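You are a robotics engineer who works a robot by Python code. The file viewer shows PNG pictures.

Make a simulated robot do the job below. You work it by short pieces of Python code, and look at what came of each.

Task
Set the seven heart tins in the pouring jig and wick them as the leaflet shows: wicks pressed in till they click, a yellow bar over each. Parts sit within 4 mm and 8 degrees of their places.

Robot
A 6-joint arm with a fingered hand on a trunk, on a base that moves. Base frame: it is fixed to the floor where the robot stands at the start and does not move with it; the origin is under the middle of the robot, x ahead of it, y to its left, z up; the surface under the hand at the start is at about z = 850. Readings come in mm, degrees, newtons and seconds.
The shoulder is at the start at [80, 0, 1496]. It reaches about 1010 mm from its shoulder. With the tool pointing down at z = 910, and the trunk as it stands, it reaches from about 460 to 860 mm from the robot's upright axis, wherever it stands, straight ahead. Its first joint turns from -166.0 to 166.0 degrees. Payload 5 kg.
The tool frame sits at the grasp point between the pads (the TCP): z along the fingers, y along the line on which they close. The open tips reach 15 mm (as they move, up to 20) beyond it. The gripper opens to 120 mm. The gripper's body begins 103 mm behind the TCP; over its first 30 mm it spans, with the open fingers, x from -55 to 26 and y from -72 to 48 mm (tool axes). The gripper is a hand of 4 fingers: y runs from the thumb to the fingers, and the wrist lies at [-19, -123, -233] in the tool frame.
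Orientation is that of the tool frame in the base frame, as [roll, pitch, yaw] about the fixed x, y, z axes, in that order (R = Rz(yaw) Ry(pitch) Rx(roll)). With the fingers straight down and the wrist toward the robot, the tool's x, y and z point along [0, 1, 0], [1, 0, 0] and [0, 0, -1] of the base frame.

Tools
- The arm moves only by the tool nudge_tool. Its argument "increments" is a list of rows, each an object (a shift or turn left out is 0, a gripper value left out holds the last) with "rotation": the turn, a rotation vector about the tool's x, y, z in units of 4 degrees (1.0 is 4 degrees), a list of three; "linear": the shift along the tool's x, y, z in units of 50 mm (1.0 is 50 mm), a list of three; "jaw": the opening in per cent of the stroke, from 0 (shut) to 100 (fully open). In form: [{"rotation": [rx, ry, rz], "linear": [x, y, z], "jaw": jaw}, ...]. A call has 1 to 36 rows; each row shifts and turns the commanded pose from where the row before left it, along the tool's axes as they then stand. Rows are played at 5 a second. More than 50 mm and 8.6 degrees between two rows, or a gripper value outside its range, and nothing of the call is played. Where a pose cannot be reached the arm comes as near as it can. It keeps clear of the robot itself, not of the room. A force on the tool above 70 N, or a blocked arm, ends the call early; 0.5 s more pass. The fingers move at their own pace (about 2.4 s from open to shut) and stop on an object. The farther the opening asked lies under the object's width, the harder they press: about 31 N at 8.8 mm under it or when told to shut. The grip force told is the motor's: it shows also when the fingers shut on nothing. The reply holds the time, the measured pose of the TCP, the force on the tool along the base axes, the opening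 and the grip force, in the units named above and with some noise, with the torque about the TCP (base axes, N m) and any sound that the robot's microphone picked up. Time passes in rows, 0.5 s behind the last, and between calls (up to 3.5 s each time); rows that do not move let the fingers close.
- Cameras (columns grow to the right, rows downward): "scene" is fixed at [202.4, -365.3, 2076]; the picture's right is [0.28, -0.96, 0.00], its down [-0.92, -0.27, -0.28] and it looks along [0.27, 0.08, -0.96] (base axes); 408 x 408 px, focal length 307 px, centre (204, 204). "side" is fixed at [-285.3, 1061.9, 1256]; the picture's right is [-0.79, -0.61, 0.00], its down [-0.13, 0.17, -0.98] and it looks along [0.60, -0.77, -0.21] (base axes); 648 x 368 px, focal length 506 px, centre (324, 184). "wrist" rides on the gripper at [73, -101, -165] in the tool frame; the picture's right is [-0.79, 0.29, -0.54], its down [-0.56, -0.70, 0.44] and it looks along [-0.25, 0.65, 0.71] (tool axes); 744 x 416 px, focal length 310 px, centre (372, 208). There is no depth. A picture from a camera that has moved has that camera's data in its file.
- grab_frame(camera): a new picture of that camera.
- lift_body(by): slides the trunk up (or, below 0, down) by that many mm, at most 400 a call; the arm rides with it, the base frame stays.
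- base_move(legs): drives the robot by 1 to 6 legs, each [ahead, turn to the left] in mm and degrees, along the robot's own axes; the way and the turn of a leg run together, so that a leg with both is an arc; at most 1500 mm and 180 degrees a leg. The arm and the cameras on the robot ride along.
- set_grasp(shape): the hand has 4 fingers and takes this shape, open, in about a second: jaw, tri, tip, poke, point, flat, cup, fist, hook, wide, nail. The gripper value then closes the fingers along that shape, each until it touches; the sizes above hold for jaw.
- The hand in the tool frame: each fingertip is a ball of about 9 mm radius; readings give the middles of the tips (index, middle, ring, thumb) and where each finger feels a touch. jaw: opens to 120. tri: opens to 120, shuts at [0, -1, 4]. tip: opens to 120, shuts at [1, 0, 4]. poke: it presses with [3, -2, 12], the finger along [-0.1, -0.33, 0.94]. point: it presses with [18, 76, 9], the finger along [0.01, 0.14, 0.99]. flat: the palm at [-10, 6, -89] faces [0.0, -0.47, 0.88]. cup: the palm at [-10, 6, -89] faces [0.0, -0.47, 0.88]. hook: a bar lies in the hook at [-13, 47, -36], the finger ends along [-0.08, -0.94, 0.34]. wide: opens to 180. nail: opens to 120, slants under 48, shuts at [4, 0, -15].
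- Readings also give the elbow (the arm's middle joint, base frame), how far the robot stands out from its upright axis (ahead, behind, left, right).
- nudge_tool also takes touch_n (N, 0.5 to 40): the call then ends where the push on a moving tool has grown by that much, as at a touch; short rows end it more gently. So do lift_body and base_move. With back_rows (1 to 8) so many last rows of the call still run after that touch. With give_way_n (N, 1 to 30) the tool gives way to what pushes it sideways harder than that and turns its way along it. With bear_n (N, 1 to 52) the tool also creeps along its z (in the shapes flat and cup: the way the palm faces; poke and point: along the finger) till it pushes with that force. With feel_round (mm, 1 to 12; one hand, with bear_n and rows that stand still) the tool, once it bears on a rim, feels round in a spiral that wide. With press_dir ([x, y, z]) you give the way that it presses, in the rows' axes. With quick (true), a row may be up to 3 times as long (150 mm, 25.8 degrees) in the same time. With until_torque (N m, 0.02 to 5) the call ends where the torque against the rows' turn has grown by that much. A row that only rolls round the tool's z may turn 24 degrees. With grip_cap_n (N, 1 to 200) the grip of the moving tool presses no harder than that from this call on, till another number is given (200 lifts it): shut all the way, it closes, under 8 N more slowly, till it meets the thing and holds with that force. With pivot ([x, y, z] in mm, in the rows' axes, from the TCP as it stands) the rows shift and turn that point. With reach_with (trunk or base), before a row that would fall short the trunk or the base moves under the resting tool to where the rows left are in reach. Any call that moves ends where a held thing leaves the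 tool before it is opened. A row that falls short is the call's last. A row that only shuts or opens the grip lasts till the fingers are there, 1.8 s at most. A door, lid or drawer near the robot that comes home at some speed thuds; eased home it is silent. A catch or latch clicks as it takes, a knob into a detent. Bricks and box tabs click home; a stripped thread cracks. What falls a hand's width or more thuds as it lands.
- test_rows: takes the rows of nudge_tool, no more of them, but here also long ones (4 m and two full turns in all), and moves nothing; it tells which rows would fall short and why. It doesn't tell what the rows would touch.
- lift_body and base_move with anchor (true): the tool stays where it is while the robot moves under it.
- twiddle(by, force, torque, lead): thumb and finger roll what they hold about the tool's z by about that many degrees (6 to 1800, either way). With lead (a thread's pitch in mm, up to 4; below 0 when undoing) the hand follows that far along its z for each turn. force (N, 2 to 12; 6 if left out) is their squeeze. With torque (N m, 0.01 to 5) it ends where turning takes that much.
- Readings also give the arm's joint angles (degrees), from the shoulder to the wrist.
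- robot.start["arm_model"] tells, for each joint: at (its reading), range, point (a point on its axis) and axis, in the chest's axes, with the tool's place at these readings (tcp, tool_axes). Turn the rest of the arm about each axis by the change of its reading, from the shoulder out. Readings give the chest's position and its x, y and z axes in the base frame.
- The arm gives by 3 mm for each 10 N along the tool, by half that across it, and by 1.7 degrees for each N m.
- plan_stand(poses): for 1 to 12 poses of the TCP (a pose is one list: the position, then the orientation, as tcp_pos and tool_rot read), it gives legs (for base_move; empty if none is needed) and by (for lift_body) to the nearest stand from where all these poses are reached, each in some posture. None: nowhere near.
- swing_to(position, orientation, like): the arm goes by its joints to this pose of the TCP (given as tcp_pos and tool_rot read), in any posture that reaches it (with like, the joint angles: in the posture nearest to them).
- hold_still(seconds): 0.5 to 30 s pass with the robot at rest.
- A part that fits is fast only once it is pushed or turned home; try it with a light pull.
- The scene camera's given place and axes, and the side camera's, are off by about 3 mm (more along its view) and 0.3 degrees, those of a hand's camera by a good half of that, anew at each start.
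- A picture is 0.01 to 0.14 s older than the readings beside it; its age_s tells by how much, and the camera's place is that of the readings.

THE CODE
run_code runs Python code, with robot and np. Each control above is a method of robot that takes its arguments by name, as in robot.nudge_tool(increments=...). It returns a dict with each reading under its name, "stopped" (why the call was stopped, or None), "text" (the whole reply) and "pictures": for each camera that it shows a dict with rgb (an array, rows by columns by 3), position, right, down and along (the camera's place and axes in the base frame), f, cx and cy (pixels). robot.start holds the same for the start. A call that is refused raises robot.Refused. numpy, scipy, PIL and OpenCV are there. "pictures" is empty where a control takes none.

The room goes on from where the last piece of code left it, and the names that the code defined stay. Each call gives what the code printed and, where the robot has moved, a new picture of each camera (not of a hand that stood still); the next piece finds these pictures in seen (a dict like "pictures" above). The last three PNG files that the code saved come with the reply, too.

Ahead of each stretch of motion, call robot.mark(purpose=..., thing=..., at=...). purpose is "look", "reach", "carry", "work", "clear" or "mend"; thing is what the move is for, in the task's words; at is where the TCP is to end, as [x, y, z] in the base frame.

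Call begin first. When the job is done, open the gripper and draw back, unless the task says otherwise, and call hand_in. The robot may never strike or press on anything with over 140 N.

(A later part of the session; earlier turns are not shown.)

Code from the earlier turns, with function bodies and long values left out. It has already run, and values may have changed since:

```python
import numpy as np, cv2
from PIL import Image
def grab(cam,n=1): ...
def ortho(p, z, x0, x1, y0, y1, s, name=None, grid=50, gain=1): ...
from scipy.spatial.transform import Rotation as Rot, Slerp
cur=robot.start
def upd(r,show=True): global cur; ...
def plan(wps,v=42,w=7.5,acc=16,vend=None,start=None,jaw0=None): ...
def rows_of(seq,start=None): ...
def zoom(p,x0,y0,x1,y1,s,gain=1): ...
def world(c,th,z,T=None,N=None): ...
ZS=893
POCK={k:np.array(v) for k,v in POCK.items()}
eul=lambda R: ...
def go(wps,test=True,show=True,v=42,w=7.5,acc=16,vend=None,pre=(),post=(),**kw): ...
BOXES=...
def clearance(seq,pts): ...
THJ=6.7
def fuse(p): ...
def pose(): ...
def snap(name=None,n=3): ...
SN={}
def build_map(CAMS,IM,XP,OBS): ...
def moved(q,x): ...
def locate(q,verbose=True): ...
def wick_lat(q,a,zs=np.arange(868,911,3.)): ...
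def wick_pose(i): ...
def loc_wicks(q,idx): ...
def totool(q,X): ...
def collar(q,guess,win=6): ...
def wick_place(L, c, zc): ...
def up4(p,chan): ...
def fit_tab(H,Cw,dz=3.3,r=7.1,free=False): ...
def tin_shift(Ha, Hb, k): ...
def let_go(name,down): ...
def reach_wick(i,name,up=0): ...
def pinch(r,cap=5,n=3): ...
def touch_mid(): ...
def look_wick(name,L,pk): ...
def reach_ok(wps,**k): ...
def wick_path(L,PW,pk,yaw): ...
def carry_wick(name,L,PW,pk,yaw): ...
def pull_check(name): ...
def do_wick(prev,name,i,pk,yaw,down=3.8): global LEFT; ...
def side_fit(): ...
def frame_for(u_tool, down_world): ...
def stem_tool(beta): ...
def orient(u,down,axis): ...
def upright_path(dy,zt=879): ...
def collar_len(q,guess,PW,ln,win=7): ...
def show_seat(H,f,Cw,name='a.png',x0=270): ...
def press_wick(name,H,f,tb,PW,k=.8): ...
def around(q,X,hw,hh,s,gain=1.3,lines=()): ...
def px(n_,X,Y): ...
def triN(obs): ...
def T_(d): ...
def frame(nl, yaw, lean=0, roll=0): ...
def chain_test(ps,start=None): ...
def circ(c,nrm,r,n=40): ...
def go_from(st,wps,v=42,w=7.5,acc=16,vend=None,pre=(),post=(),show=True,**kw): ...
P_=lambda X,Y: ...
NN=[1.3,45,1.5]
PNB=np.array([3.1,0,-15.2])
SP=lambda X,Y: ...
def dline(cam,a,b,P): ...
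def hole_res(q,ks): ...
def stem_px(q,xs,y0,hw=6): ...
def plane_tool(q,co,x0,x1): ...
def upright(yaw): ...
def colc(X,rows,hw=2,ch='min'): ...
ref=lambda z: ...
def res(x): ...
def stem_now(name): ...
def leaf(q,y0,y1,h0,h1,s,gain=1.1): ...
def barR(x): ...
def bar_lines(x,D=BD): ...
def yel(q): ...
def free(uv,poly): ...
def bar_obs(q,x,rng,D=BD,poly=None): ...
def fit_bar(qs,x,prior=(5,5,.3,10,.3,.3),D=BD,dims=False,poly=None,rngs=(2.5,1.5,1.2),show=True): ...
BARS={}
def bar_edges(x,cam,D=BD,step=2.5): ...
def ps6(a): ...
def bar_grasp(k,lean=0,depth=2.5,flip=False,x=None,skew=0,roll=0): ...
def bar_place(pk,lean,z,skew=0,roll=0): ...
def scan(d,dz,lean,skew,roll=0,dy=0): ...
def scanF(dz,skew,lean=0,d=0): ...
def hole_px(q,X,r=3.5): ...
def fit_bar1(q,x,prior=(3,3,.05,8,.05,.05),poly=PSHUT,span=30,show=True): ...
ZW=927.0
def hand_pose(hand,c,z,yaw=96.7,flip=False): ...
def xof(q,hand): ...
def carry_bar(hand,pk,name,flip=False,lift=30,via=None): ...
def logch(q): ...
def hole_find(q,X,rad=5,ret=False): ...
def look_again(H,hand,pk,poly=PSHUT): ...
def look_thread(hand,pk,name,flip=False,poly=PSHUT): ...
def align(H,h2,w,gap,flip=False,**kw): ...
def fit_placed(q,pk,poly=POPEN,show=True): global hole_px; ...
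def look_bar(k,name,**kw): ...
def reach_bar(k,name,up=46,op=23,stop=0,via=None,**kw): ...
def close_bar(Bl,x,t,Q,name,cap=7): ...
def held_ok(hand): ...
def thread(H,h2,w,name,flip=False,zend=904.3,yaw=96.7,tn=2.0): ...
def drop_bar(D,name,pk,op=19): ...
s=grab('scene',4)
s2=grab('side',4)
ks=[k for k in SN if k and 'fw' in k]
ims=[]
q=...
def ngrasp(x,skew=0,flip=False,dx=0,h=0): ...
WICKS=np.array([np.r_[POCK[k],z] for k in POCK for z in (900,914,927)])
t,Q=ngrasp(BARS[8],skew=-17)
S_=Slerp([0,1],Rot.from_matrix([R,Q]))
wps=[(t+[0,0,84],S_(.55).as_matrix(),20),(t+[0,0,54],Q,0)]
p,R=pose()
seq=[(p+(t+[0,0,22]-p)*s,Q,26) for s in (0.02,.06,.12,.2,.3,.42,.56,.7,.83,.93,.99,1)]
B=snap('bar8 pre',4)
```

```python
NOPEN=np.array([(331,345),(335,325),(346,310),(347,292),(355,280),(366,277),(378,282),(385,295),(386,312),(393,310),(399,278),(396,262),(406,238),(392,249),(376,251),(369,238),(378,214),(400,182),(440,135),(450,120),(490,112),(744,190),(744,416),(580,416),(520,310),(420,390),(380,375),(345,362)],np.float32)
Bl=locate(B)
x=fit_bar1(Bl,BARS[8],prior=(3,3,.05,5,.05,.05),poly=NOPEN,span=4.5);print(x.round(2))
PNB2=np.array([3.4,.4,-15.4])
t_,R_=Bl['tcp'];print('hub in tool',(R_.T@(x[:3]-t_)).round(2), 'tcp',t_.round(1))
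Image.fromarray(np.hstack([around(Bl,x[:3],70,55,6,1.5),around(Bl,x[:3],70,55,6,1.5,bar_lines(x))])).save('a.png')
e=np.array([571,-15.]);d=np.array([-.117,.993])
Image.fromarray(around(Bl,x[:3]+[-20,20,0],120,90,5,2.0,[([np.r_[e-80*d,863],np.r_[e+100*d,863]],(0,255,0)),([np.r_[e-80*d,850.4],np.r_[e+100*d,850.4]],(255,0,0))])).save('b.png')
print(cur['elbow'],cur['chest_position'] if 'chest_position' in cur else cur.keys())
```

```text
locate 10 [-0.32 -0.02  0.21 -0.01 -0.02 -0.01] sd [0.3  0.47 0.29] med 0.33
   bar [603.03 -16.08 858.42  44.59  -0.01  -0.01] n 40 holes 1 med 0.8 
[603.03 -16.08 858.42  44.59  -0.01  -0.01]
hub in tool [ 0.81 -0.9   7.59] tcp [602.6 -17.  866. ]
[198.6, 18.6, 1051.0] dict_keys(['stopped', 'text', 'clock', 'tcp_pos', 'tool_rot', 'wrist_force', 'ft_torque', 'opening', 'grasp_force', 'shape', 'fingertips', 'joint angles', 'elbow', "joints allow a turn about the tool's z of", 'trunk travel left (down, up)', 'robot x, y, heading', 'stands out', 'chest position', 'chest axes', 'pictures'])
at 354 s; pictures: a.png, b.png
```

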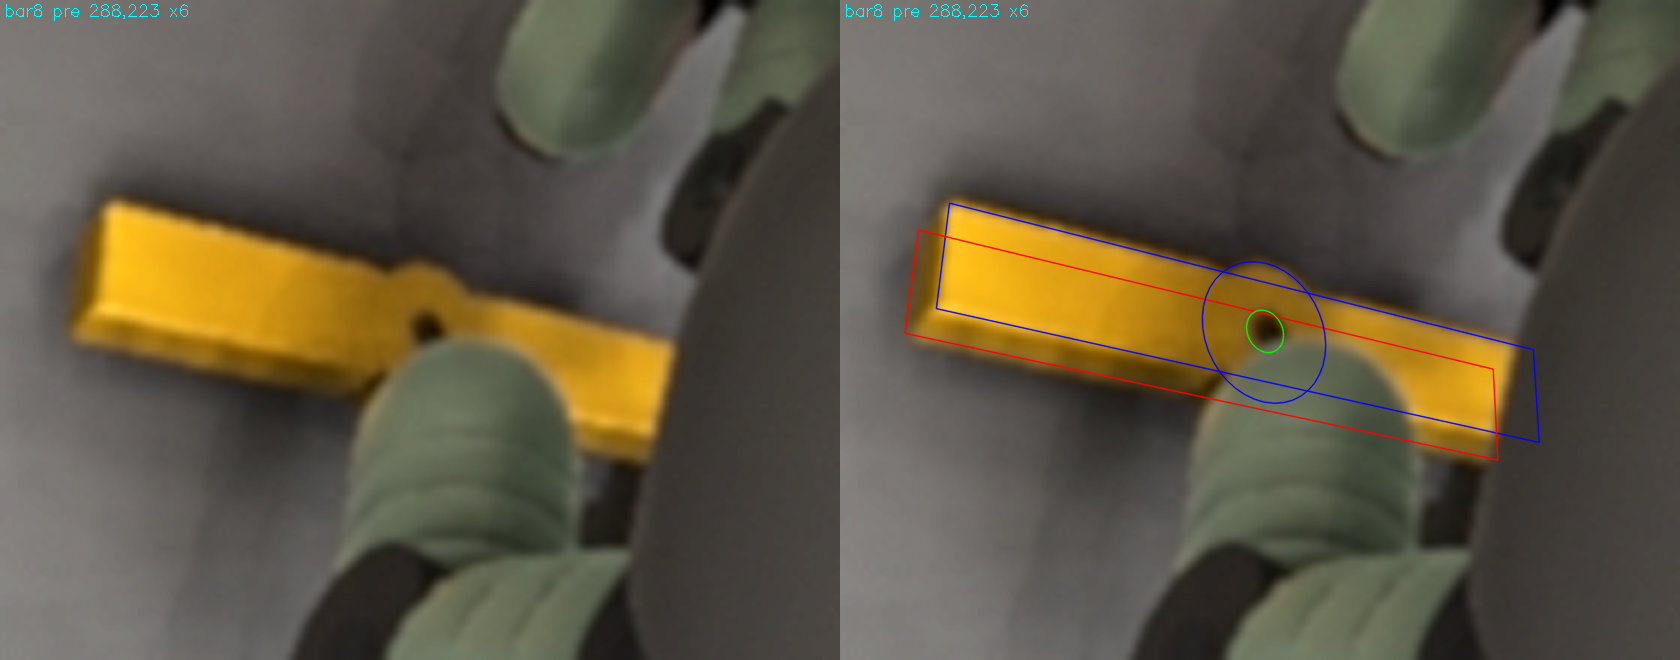

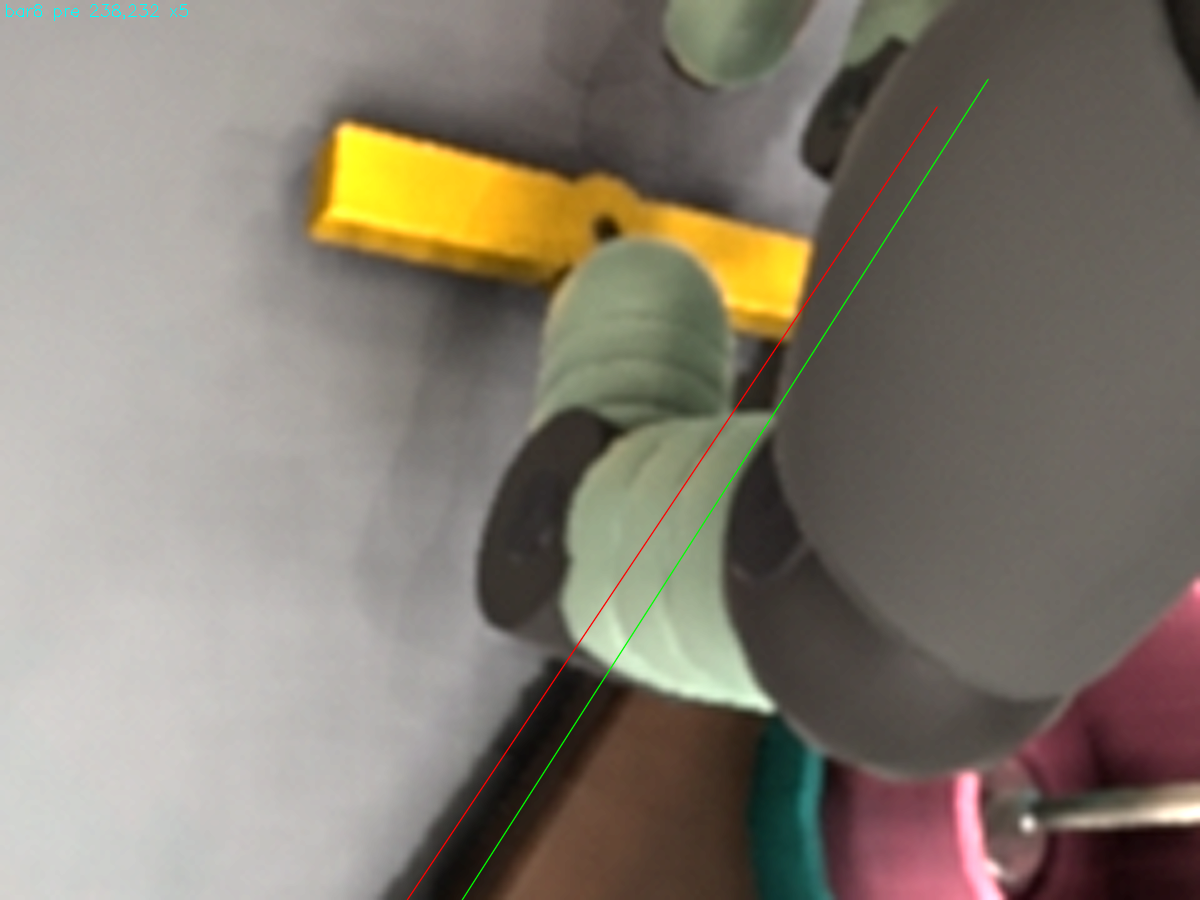

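```python
PNB=np.array([3.2,.2,-15.3])
t,Q=ngrasp(x,skew=-17.4);t_,R_=Bl['tcp'];t=t+R_@[0,.3,0]
print((R_.T@(t-t_)).round(1),np.degrees(Rot.from_matrix(R_.T@Q).as_rotvec()).round(1))
seq=[(t+[0,0,h]+(t_-t)*[1,1,0]*s,Q,None) for h,s in ((19,.5),(14.5,.1),(10,0),(6,0),(3.2,0),(1.4,0),(0,0),(-1.2,0),(-2.2,0))]
upd(robot.nudge_tool(increments=rows_of(seq,start=Bl['tcp']),touch_n=2));print(cur['fingertips'])
B2=snap('bar8 down',4);Image.fromarray(np.hstack([around(B2,x[:3],70,55,6,1.6),around(B2,x[:3],70,55,6,1.6,bar_lines(x))])).save('a.png')
```

```text
[-2.4 -0.8 21.9] [ 0.1  0.  -0.1]
t 356.4 p [599.7, -18.1, 843.2] rot [178.4, 0.0, 25.4] F [0.5, 0.0, 1.4] open 26.8 g 0.1 stop stopped in row 9: the force on the tool changed by as much as was asked; the commanded pose now lies on the row's line, as far along as the tool got
   | touch: [[8.6, 16.7, -4.6], -, -, [3.5, -24.2, -7.1]]
   | joints allow a turn about the tool's z of: [60.0, -230.0]
   | stopped in row 9: the force on the tool changed by as much as was asked; the commanded pose now lies on the row's line, as far along as the tool got
[[3.9, 23.8, -15.1], [-12.2, -4.7, -55.7], [-33.0, -8.1, -65.1], [3.1, -22.7, -17.0]]
at 356 s; pictures: scene, wrist, side, a.png
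```

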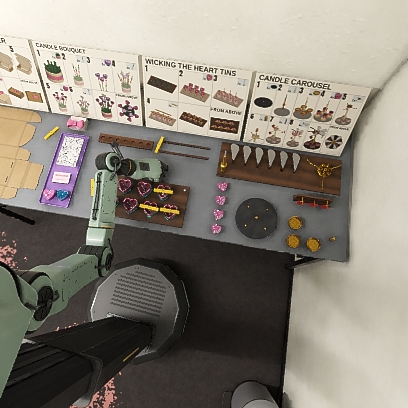

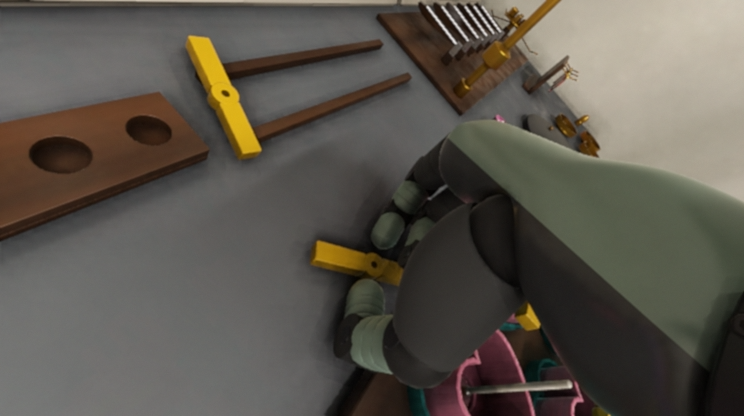

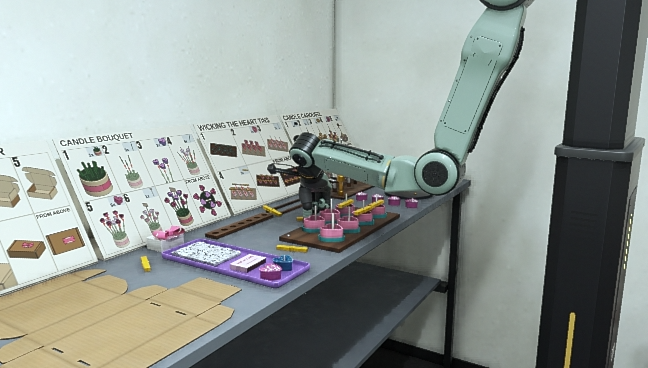

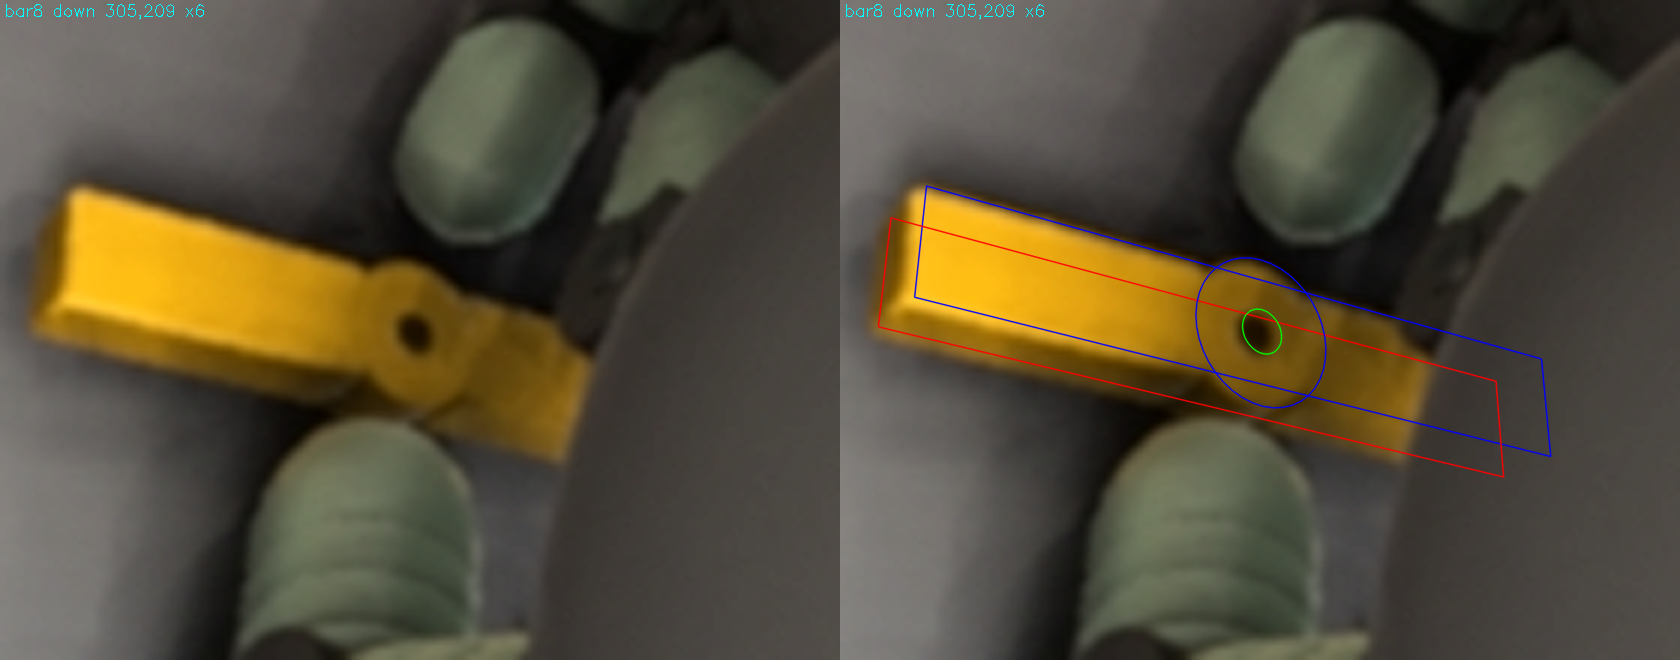

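```python
x2=fit_bar1(B2,x,prior=(3,3,.05,5,.05,.05),poly=NOPEN,span=3);t_,R_=B2['tcp'];print('hub in tool',(R_.T@(x2[:3]-t_)).round(2),t_.round(1))
hb=R_.T@(x2[:3]-t_)
assert abs(hb[0]-3.4)<2.2 and abs(hb[1])<2
upd(robot.nudge_tool(increments=[{'jaw':0},{},{}],grip_cap_n=6,bear_n=2));print(cur['fingertips'])
G=snap('bar8 grip',5);Image.fromarray(np.hstack([around(G,x2[:3],70,55,6,1.6),around(G,x2[:3],70,55,6,1.6,bar_lines(x2))])).save('a.png')
```

```text
bar [603.44 -14.84 858.45  44.88  -0.02  -0.03] n 33 holes 1 med 1.07 
hub in tool [  4.01  -0.21 -14.52] [600.1 -17.1 843.9]
t 358.1 p [599.8, -18.3, 842.9] rot [178.4, 0.0, 25.4] F [0.2, -0.4, 1.8] open 9.7 g 5.4 stop None
   | mean force: [-0.03, -0.37, 2.03]
   | touch: [[5.2, 5.4, -10.0], -, -, [4.4, -8.9, -15.5]]
   | joints allow a turn about the tool's z of: [60.0, -230.0]
[[5.3, 11.8, -14.0], [-11.5, -5.5, -62.5], [-33.6, -8.5, -72.5], [2.6, -16.6, -16.9]]
at 358 s; pictures: scene, wrist, side, a.png
```

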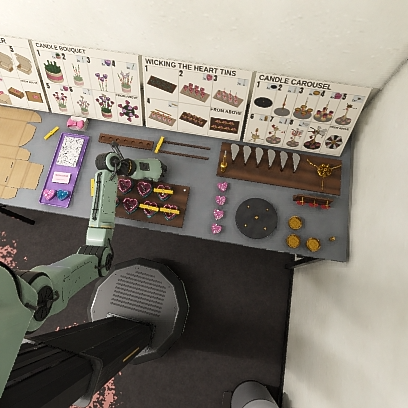

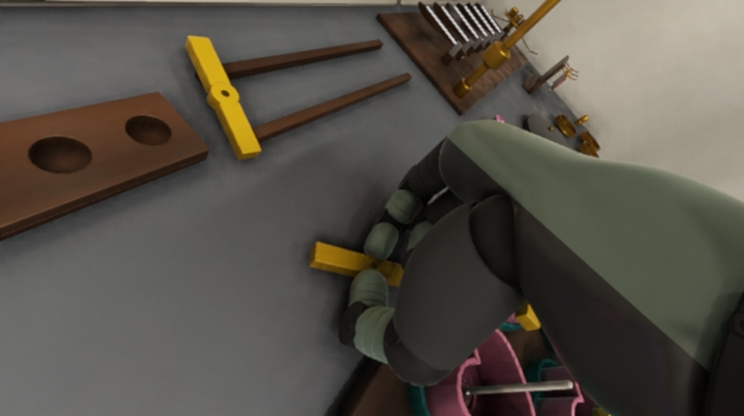

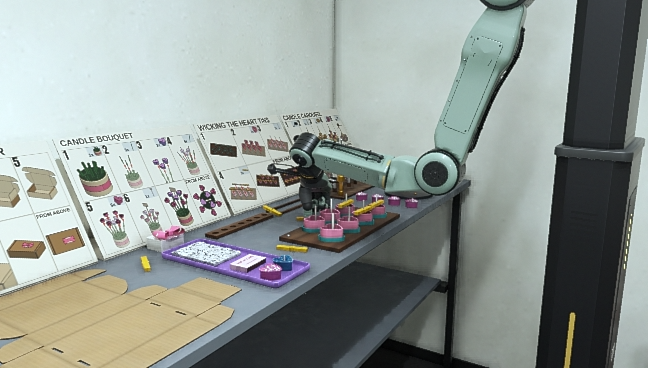

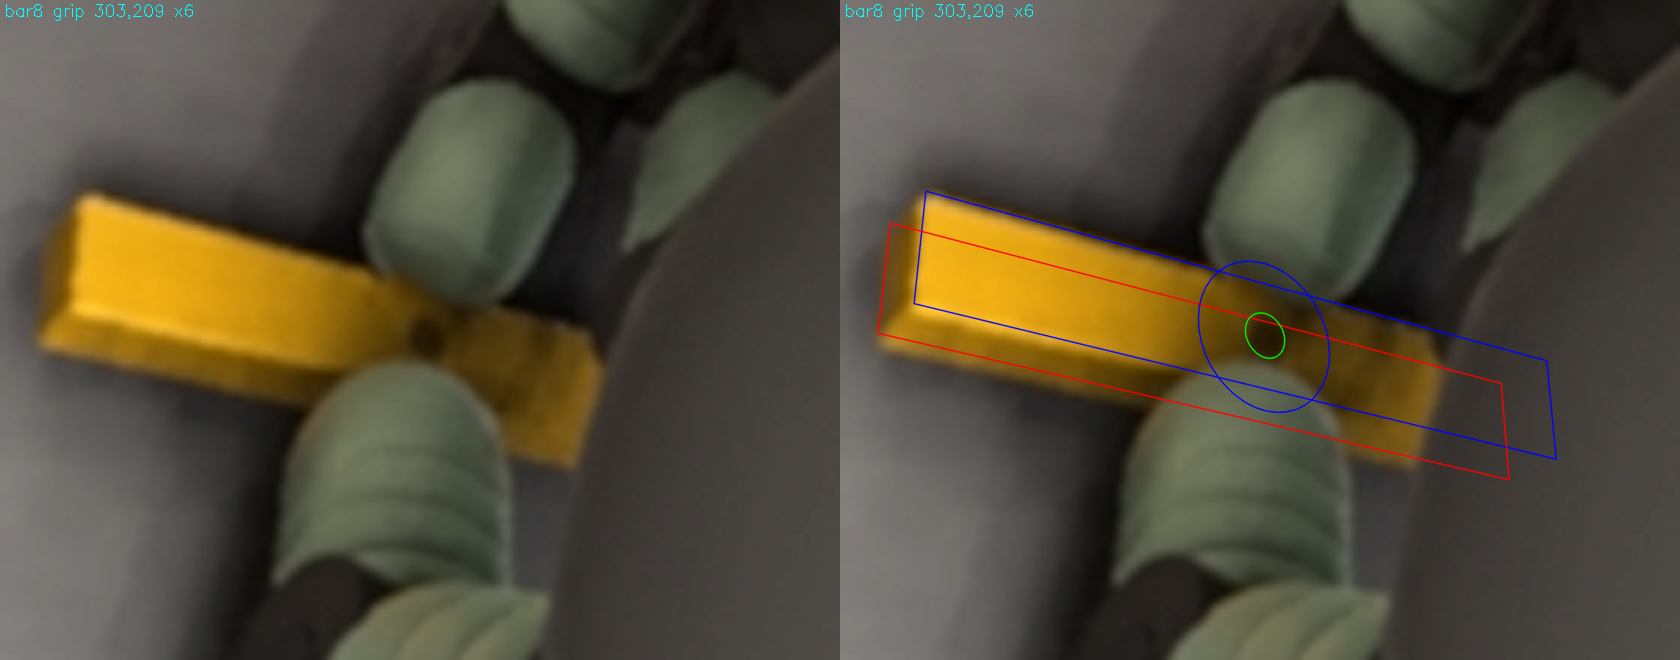

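```python
NSHUT=np.array([(336,340),(340,315),(349,305),(350,285),(358,272),(370,268),(382,273),(389,286),(389,306),(396,305),(402,272),(405,252),(412,232),(398,244),(391,257),(380,261),(369,256),(363,245),(372,224),(392,190),(440,135),(450,120),(490,112),(744,190),(744,416),(580,416),(520,310),(420,390),(380,375),(345,355)],np.float32)
xg=fit_bar1(G,x2,prior=(3,3,.05,8,.05,.05),poly=NSHUT,span=4.5);t_,R_=G['tcp'];hand=(R_.T@(xg[:3]-t_),R_.T@barR(xg));print('hole in tool',hand[0].round(2),eul(hand[1]))
tB,QB=hand_pose(hand,POCK['B2'],ZW+13);print(tB.round(1),eul(QB))
robot.mark(purpose='carry',thing='yellow bar 4',at=(tB-[0,0,39]).tolist())
p,R=pose();seq=[(p+np.array([h*.08,0,h]),R,None) for h in (3,9,17,25,32)]
upd(robot.nudge_tool(increments=rows_of(seq)));print(cur['fingertips'])
U=snap('bar8 up',5);xu=xof(U,hand);Image.fromarray(np.hstack([around(U,xu[:3],70,55,6,1.6),around(U,xu[:3],70,55,6,1.6,bar_lines(xu))])).save('a.png')
```

```text
bar [603.03 -14.39 858.47  44.94  -0.04  -0.03] n 32 holes 1 med 0.63 
hole in tool [  3.86  -1.02 -14.8 ] [-178.4    0.3  -19.5]
[520.5 -11.3 925.2] [178.4  -0.2  77.2]
t 359.5 p [601.9, -17.9, 874.4] rot [178.4, 0.0, 25.4] F [-0.2, -0.4, -0.7] open 9.2 g 5.7 stop None
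   | touch: [[3.0, 5.7, -11.4], -, -, [3.6, -9.1, -15.2]]
   | joints allow a turn about the tool's z of: [40.0, -180.0]
[[5.3, 11.8, -14.0], [-10.7, -3.5, -69.2], [-33.3, -5.2, -77.4], [2.6, -16.6, -16.9]]
at 359 s; pictures: scene, wrist, side, a.png
```

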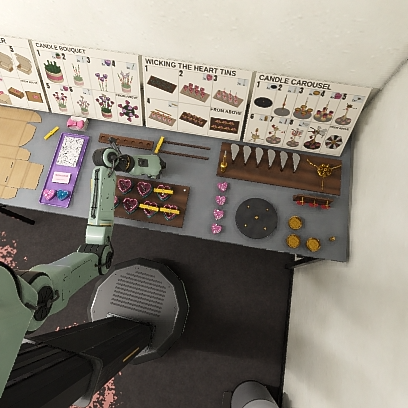

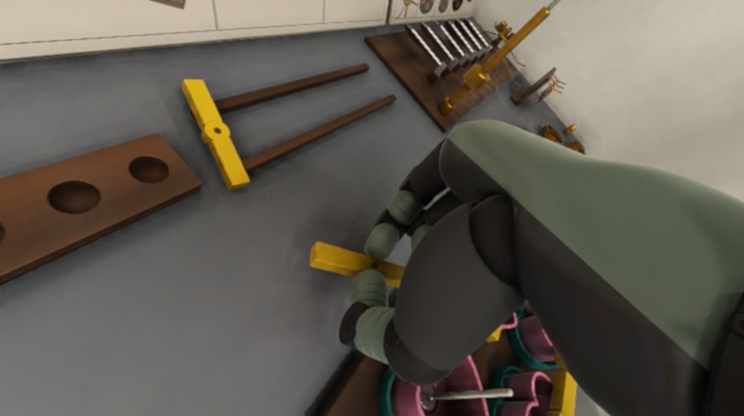

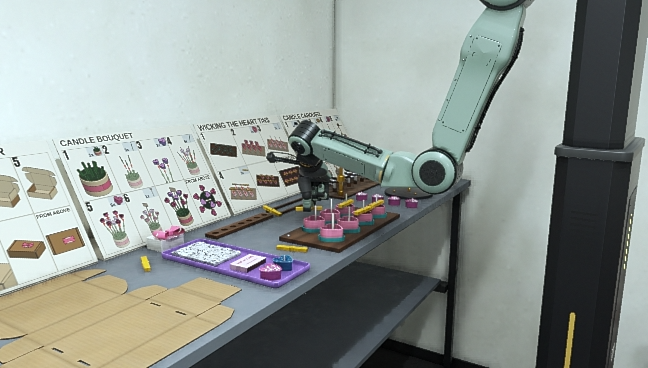

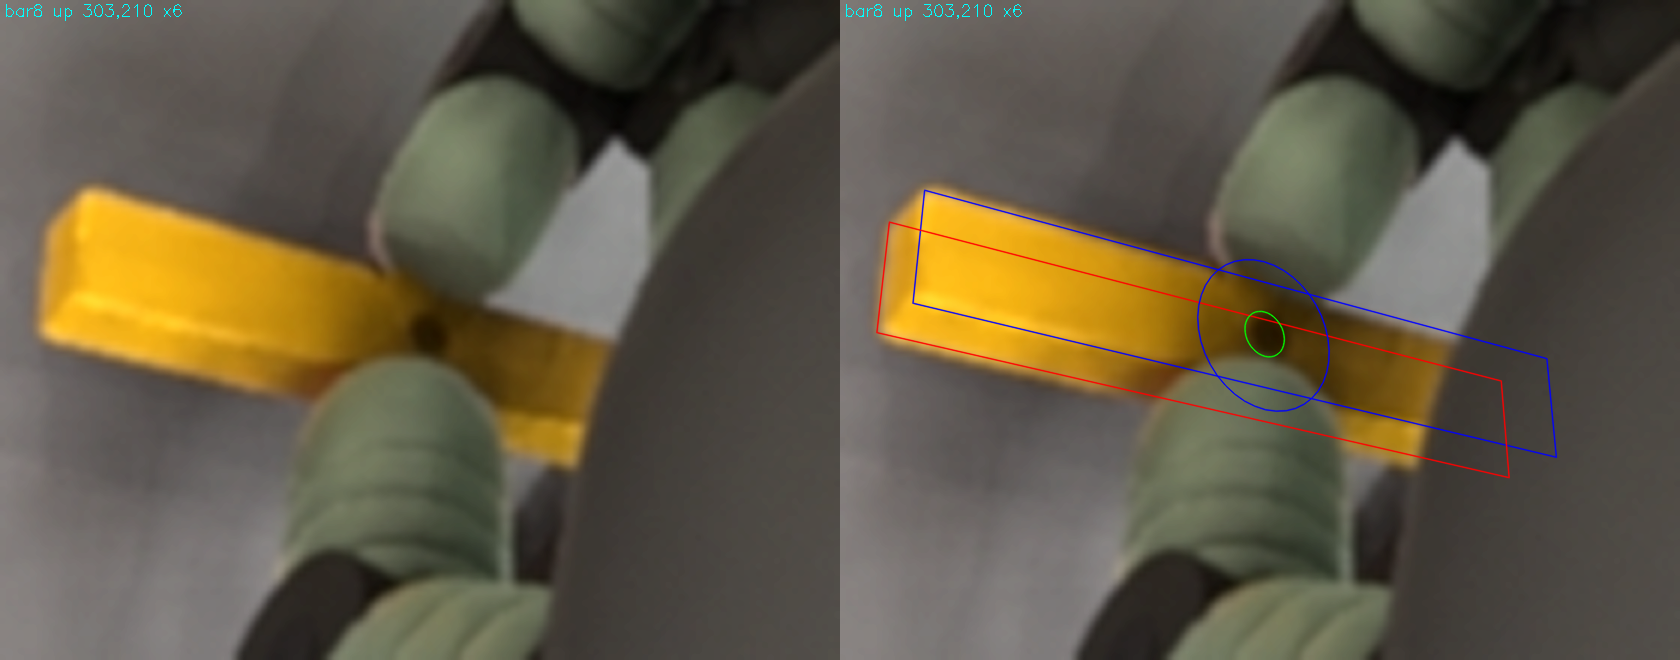

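```python
Image.fromarray(np.vstack([zoom(G,305,235,410,295,14,1.6),zoom(U,305,235,410,295,14,1.6)])).save('a.png')
for q in (G,U):
    print(fit_bar([q],xof(q,hand),prior=(3,3,.5,8,10,15),poly=NSHUT,rngs=(1.2,.9)).round(2))
```

```text
   bar [602.92 -14.21 858.79  43.91  -1.91  -2.81] n 31 holes 1 med 0.34 
[602.92 -14.21 858.79  43.91  -1.91  -2.81]
   bar [604.3  -15.04 889.62  43.69  -1.3    0.96] n 29 holes 1 med 0.39 
[604.3  -15.04 889.62  43.69  -1.3    0.96]
at 359 s; pictures: a.png
```

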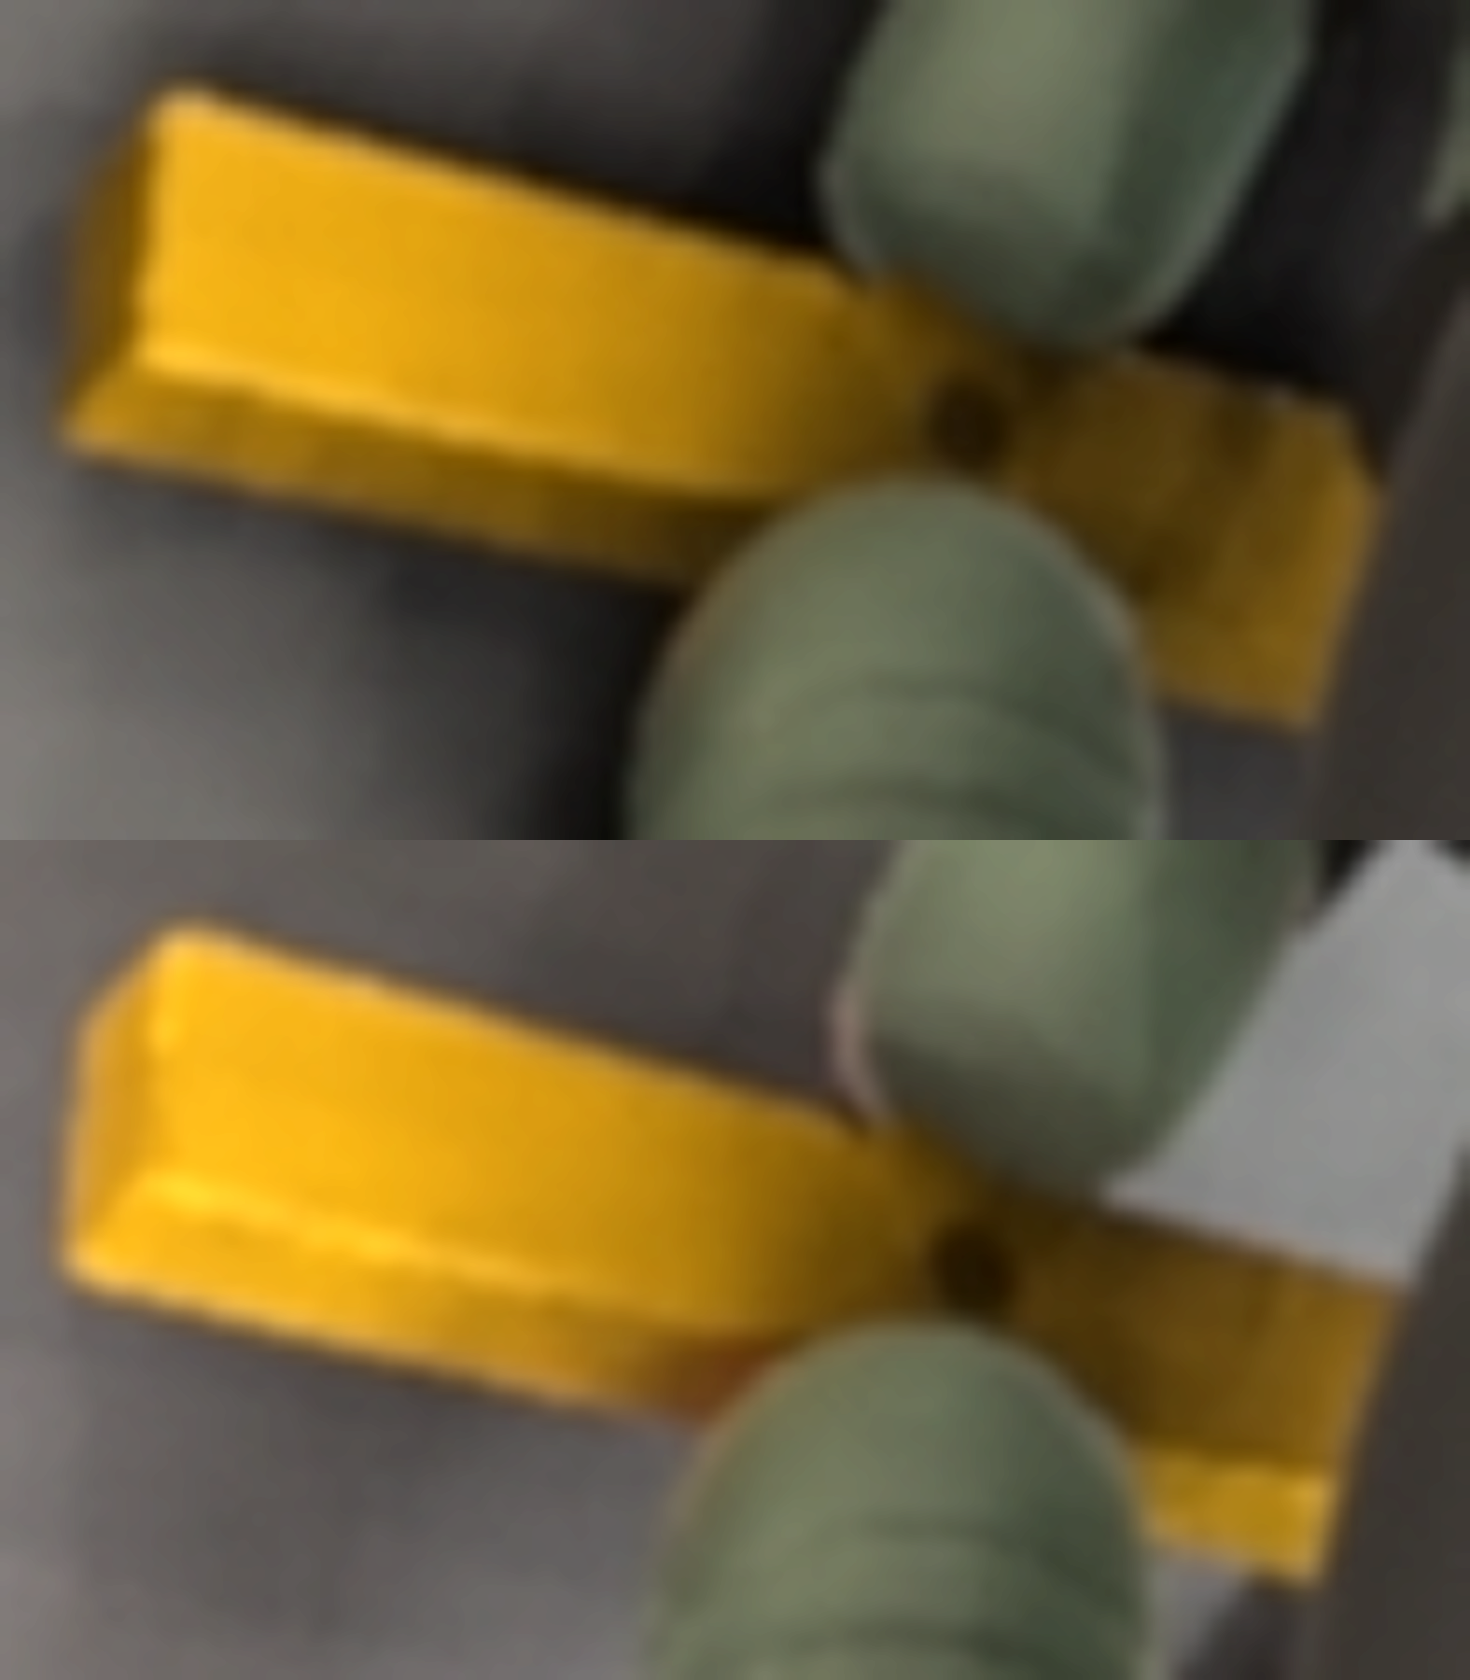

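```python
p,R=pose();S_=Slerp([0,1],Rot.from_matrix([R,QB]))
wps=[(np.r_[p[:2]+[-2,0],942],S_(.45).as_matrix(),36),(tB+[0,0,15],QB,12),(tB,QB,0)]
seq=plan(wps,30,6.5,9,4)
# clearance of the bar and hand from wick tops
def bar_clear(seq,hand,pts):
    best=1e9
    for p_,R_,_ in seq:
        c=p_+R_@hand[0];L=(pts-c)@(R_@hand[1]);d=np.linalg.norm(np.maximum(np.maximum(np.array([-38.5,-8,-8])-L,L-np.array([38.5,8,0])),0),axis=1).min();best=min(best,d)
    return round(best,1)
print(bar_clear(seq[:-2],hand,WICKS),clearance(seq[:-2],WICKS),[s[0].round(0).tolist() for s in seq])
go(wps,v=30,w=6.5,acc=9,vend=4);assert cur['stopped'] is None and touch_mid()[1]==2
H,h2,f,w=look_thread(hand,'B2','bar8 hover',poly=NSHUT)
```

```text
13.7 (np.float64(1.0), 7, 4) [[602.0, -18.0, 878.0], [602.0, -18.0, 886.0], [601.0, -18.0, 900.0], [601.0, -18.0, 917.0], [597.0, -18.0, 933.0], [588.0, -17.0, 940.0], [572.0, -16.0, 941.0], [557.0, -14.0, 941.0], [545.0, -13.0, 941.0], [534.0, -12.0, 941.0], [526.0, -12.0, 940.0], [521.0, -11.0, 934.0], [521.0, -11.0, 928.0], [521.0, -11.0, 925.0]]
t 362.5 p [522.7, -10.4, 926.8] rot [178.3, -0.1, 77.4] F [0.1, 0.3, -0.5] open 9.2 g 5.7 stop None
   | touch: [[3.0, 5.4, -12.4], -, -, [4.4, -8.4, -15.0]]
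   | joints allow a turn about the tool's z of: [70.0, -90.0]
   rows 14 err [1.8 1.  1.7]
   bar [521.2   -6.49 941.68  95.91  -0.21  -0.06] n 34 holes 1 med 0.48 
   hole r 2.1 n 24 score 43.0
   hole in tool [  3.47  -1.08 -14.81] [-178.4    0.3  -18.4]
   tin c [519.82  -7.03] th 4.48 z 893.0 n 25 rms 0.13 | stem lat -0.2 [-0.0, -0.1, -0.1, -0.0, 0.1, 0.2, 0.3, 0.4, 0.3, 0.1, -0.1, -0.2, -0.2, -0.2, -0.2, -0.3, -0.3, -0.3, -0.2] dir [-0.73 -0.68] | collar lat/along -0.02 -0.38 57
   hole - wick [1.76 0.08] gap 6.7 bar yaw 95.9 tilt [-0.2 -0.1]
at 363 s; pictures: scene, wrist, side, a.png
```

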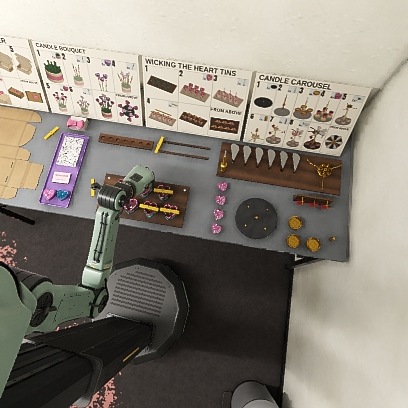

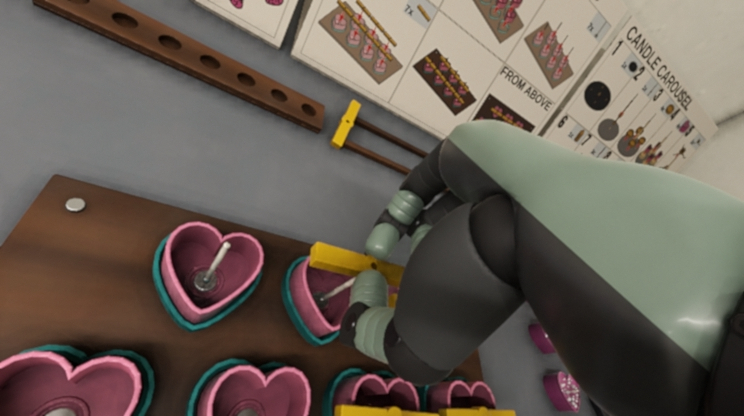

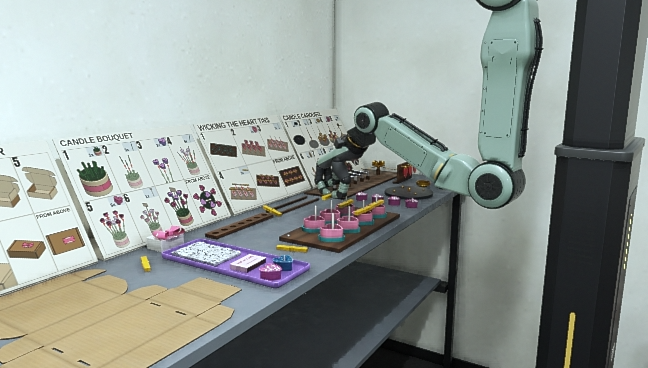

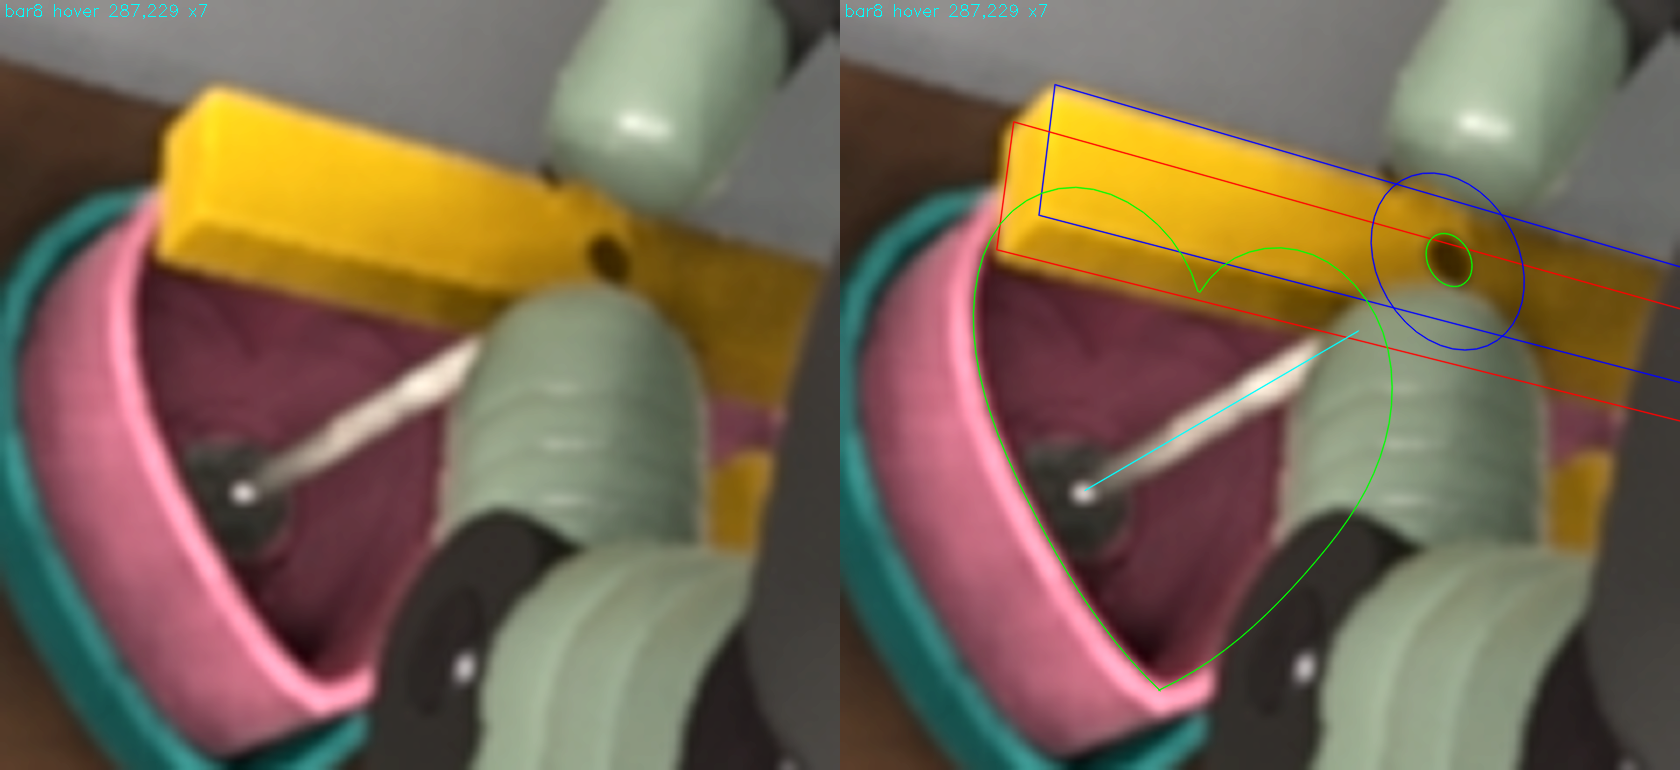

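```python
D,xd=thread(H,h2,w,'yellow bar 4',zend=901.6,yaw=96.7)
```

```text
t 365.5 p [518.7, -12.4, 886.2] rot [178.4, -0.2, 78.0] F [1.4, 0.1, -0.1] open 10.1 g 5.7 stop None
   | touch: [[3.7, 4.6, -12.9], -, -, [2.5, -8.9, -16.0]]
   | joints allow a turn about the tool's z of: [80.0, -100.0]
   rows 14 bar bottom z 892.8
at 366 s; pictures: scene, wrist, side, a.png
```

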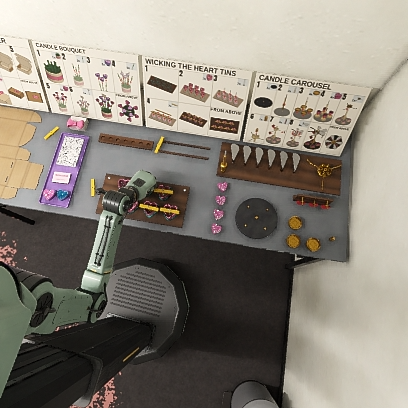

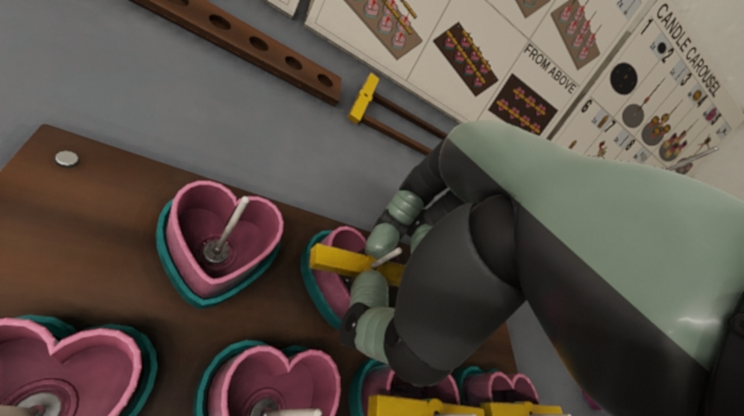

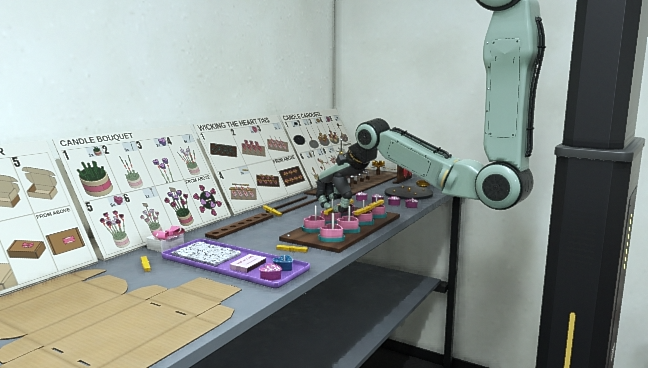

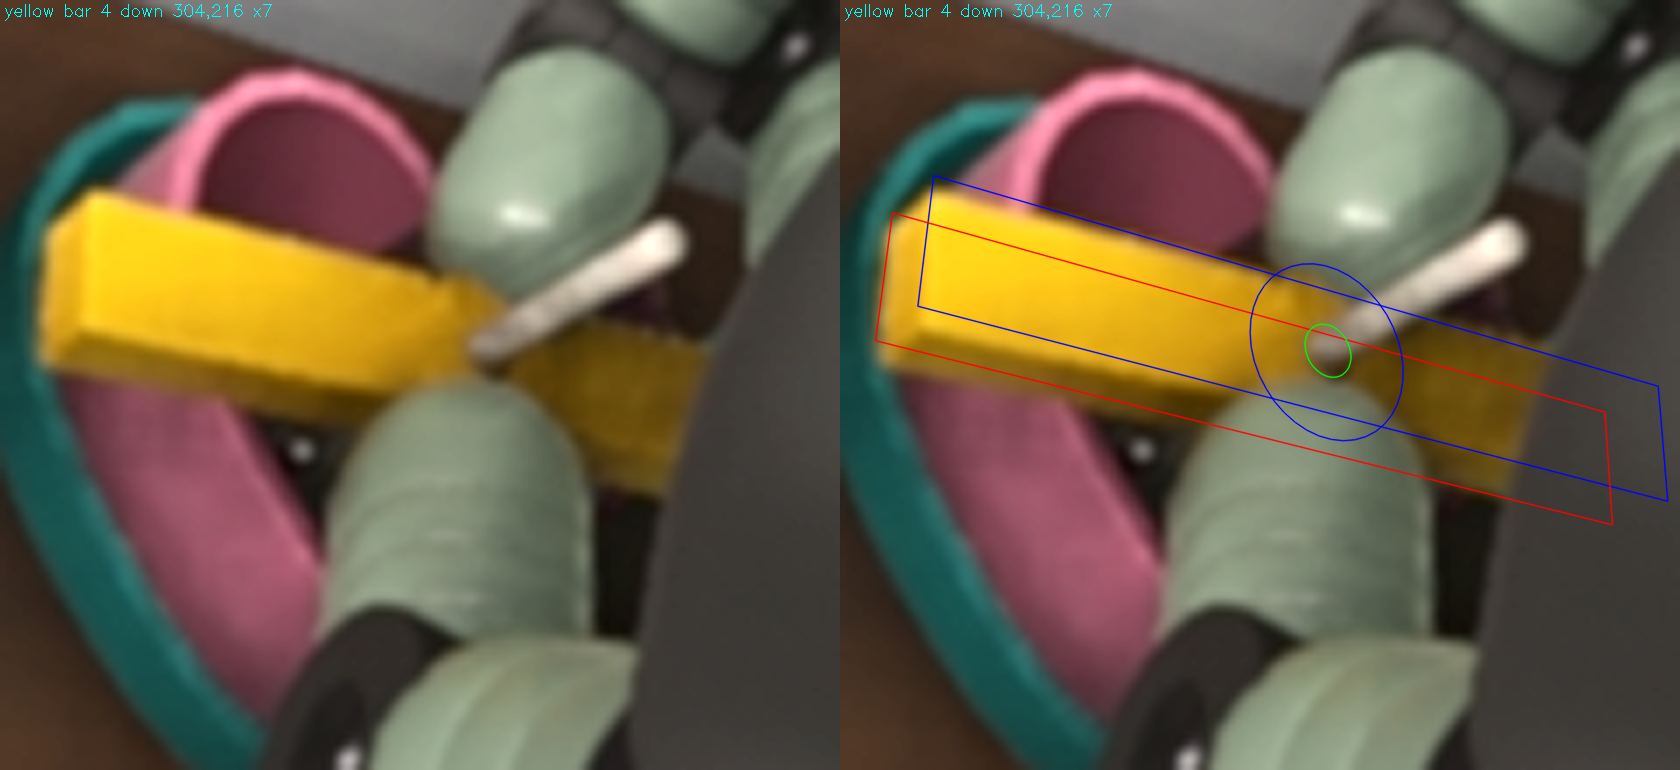

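```python
def ndrop(D,name,pk,op=21):
    t_,R_=D['tcp'];robot.mark(purpose='clear',thing=name,at=(t_+[0,0,45]).tolist())
    upd(robot.nudge_tool(increments=[{'jaw':op/1.2},{}]))
    E=snap(name+' free',5);y=fit_placed(E,pk,poly=NOPEN)
    Image.fromarray(np.hstack([around(E,y[:3]-[0,0,10],60,55,7,1.4),around(E,y[:3]-[0,0,10],60,55,7,1.4,bar_lines(y)+[(world(POCK[pk],THJ,ZS)[0],(0,255,0))])])).save('c.png');return E,y
E,y=ndrop(D,'yellow bar 4','B2')
q=SN['bar8 down'];x1=fit_bar([q],BARS[1],prior=(2,2,1,5,3,3),poly=NOPEN,rngs=(1.5,1.));print(x1.round(1),BARS[1])
Image.fromarray(ortho(q,860.4,680,790,-60,90,7,grid=10,gain=1.5)).save('a.png')
for sk in (0,8,15):
    t,Q=ngrasp(BARS[1],skew=sk,h=2.6);p,R=pose();print(sk,t.round(1),eul(Q),chain_test([(p+[0,0,45],R),(t+[0,0,50],Q),(t,Q)])[:160])
```

```text
t 366.9 p [518.5, -12.4, 886.2] rot [178.4, -0.1, 78.0] F [0.8, 0.0, 0.2] open 22.3 g 0.0 stop None
   | mean force: [0.19, 0.09, 0.35]
   | joints allow a turn about the tool's z of: [80.0, -100.0]
   bar [517.35  -5.27 901.    98.12   0.    -0.01] n 34 holes 0 med 0.96 
   bar [732.94   6.11 866.89  -7.9    6.37  -2.26] n 56 holes 1 med 0.51 
[732.9   6.1 866.9  -7.9   6.4  -2.3] [734.1   4.4 865.8  -6.5   8.3   0. ]
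0 [732.6   4.4 853.8] [178.3  -8.4  -8.2] every row is in reach
fingertips at the last pose, as now bent (base frame): [[733.0, -12.0, 869.0], [714.0, 15.0, 916.0], [692.0, 21.0, 922.0], [736.0, 29.0, 8
8 [732.6   3.9 853.8] [177.2  -8.3  -0.1] every row is in reach
fingertips at the last pose, as now bent (base frame): [[735.0, -12.0, 869.0], [713.0, 13.0, 916.0], [690.0, 16.0, 922.0], [733.0, 29.0, 8
15 [732.7   3.5 853.8] [176.2  -8.1   7. ] every row is in reach
fingertips at the last pose, as now bent (base frame): [[738.0, -12.0, 869.0], [713.0, 12.0, 916.0], [690.0, 11.0, 922.0], [730.0, 29.0, 8
at 367 s; pictures: scene, wrist, side, c.png, a.png
```

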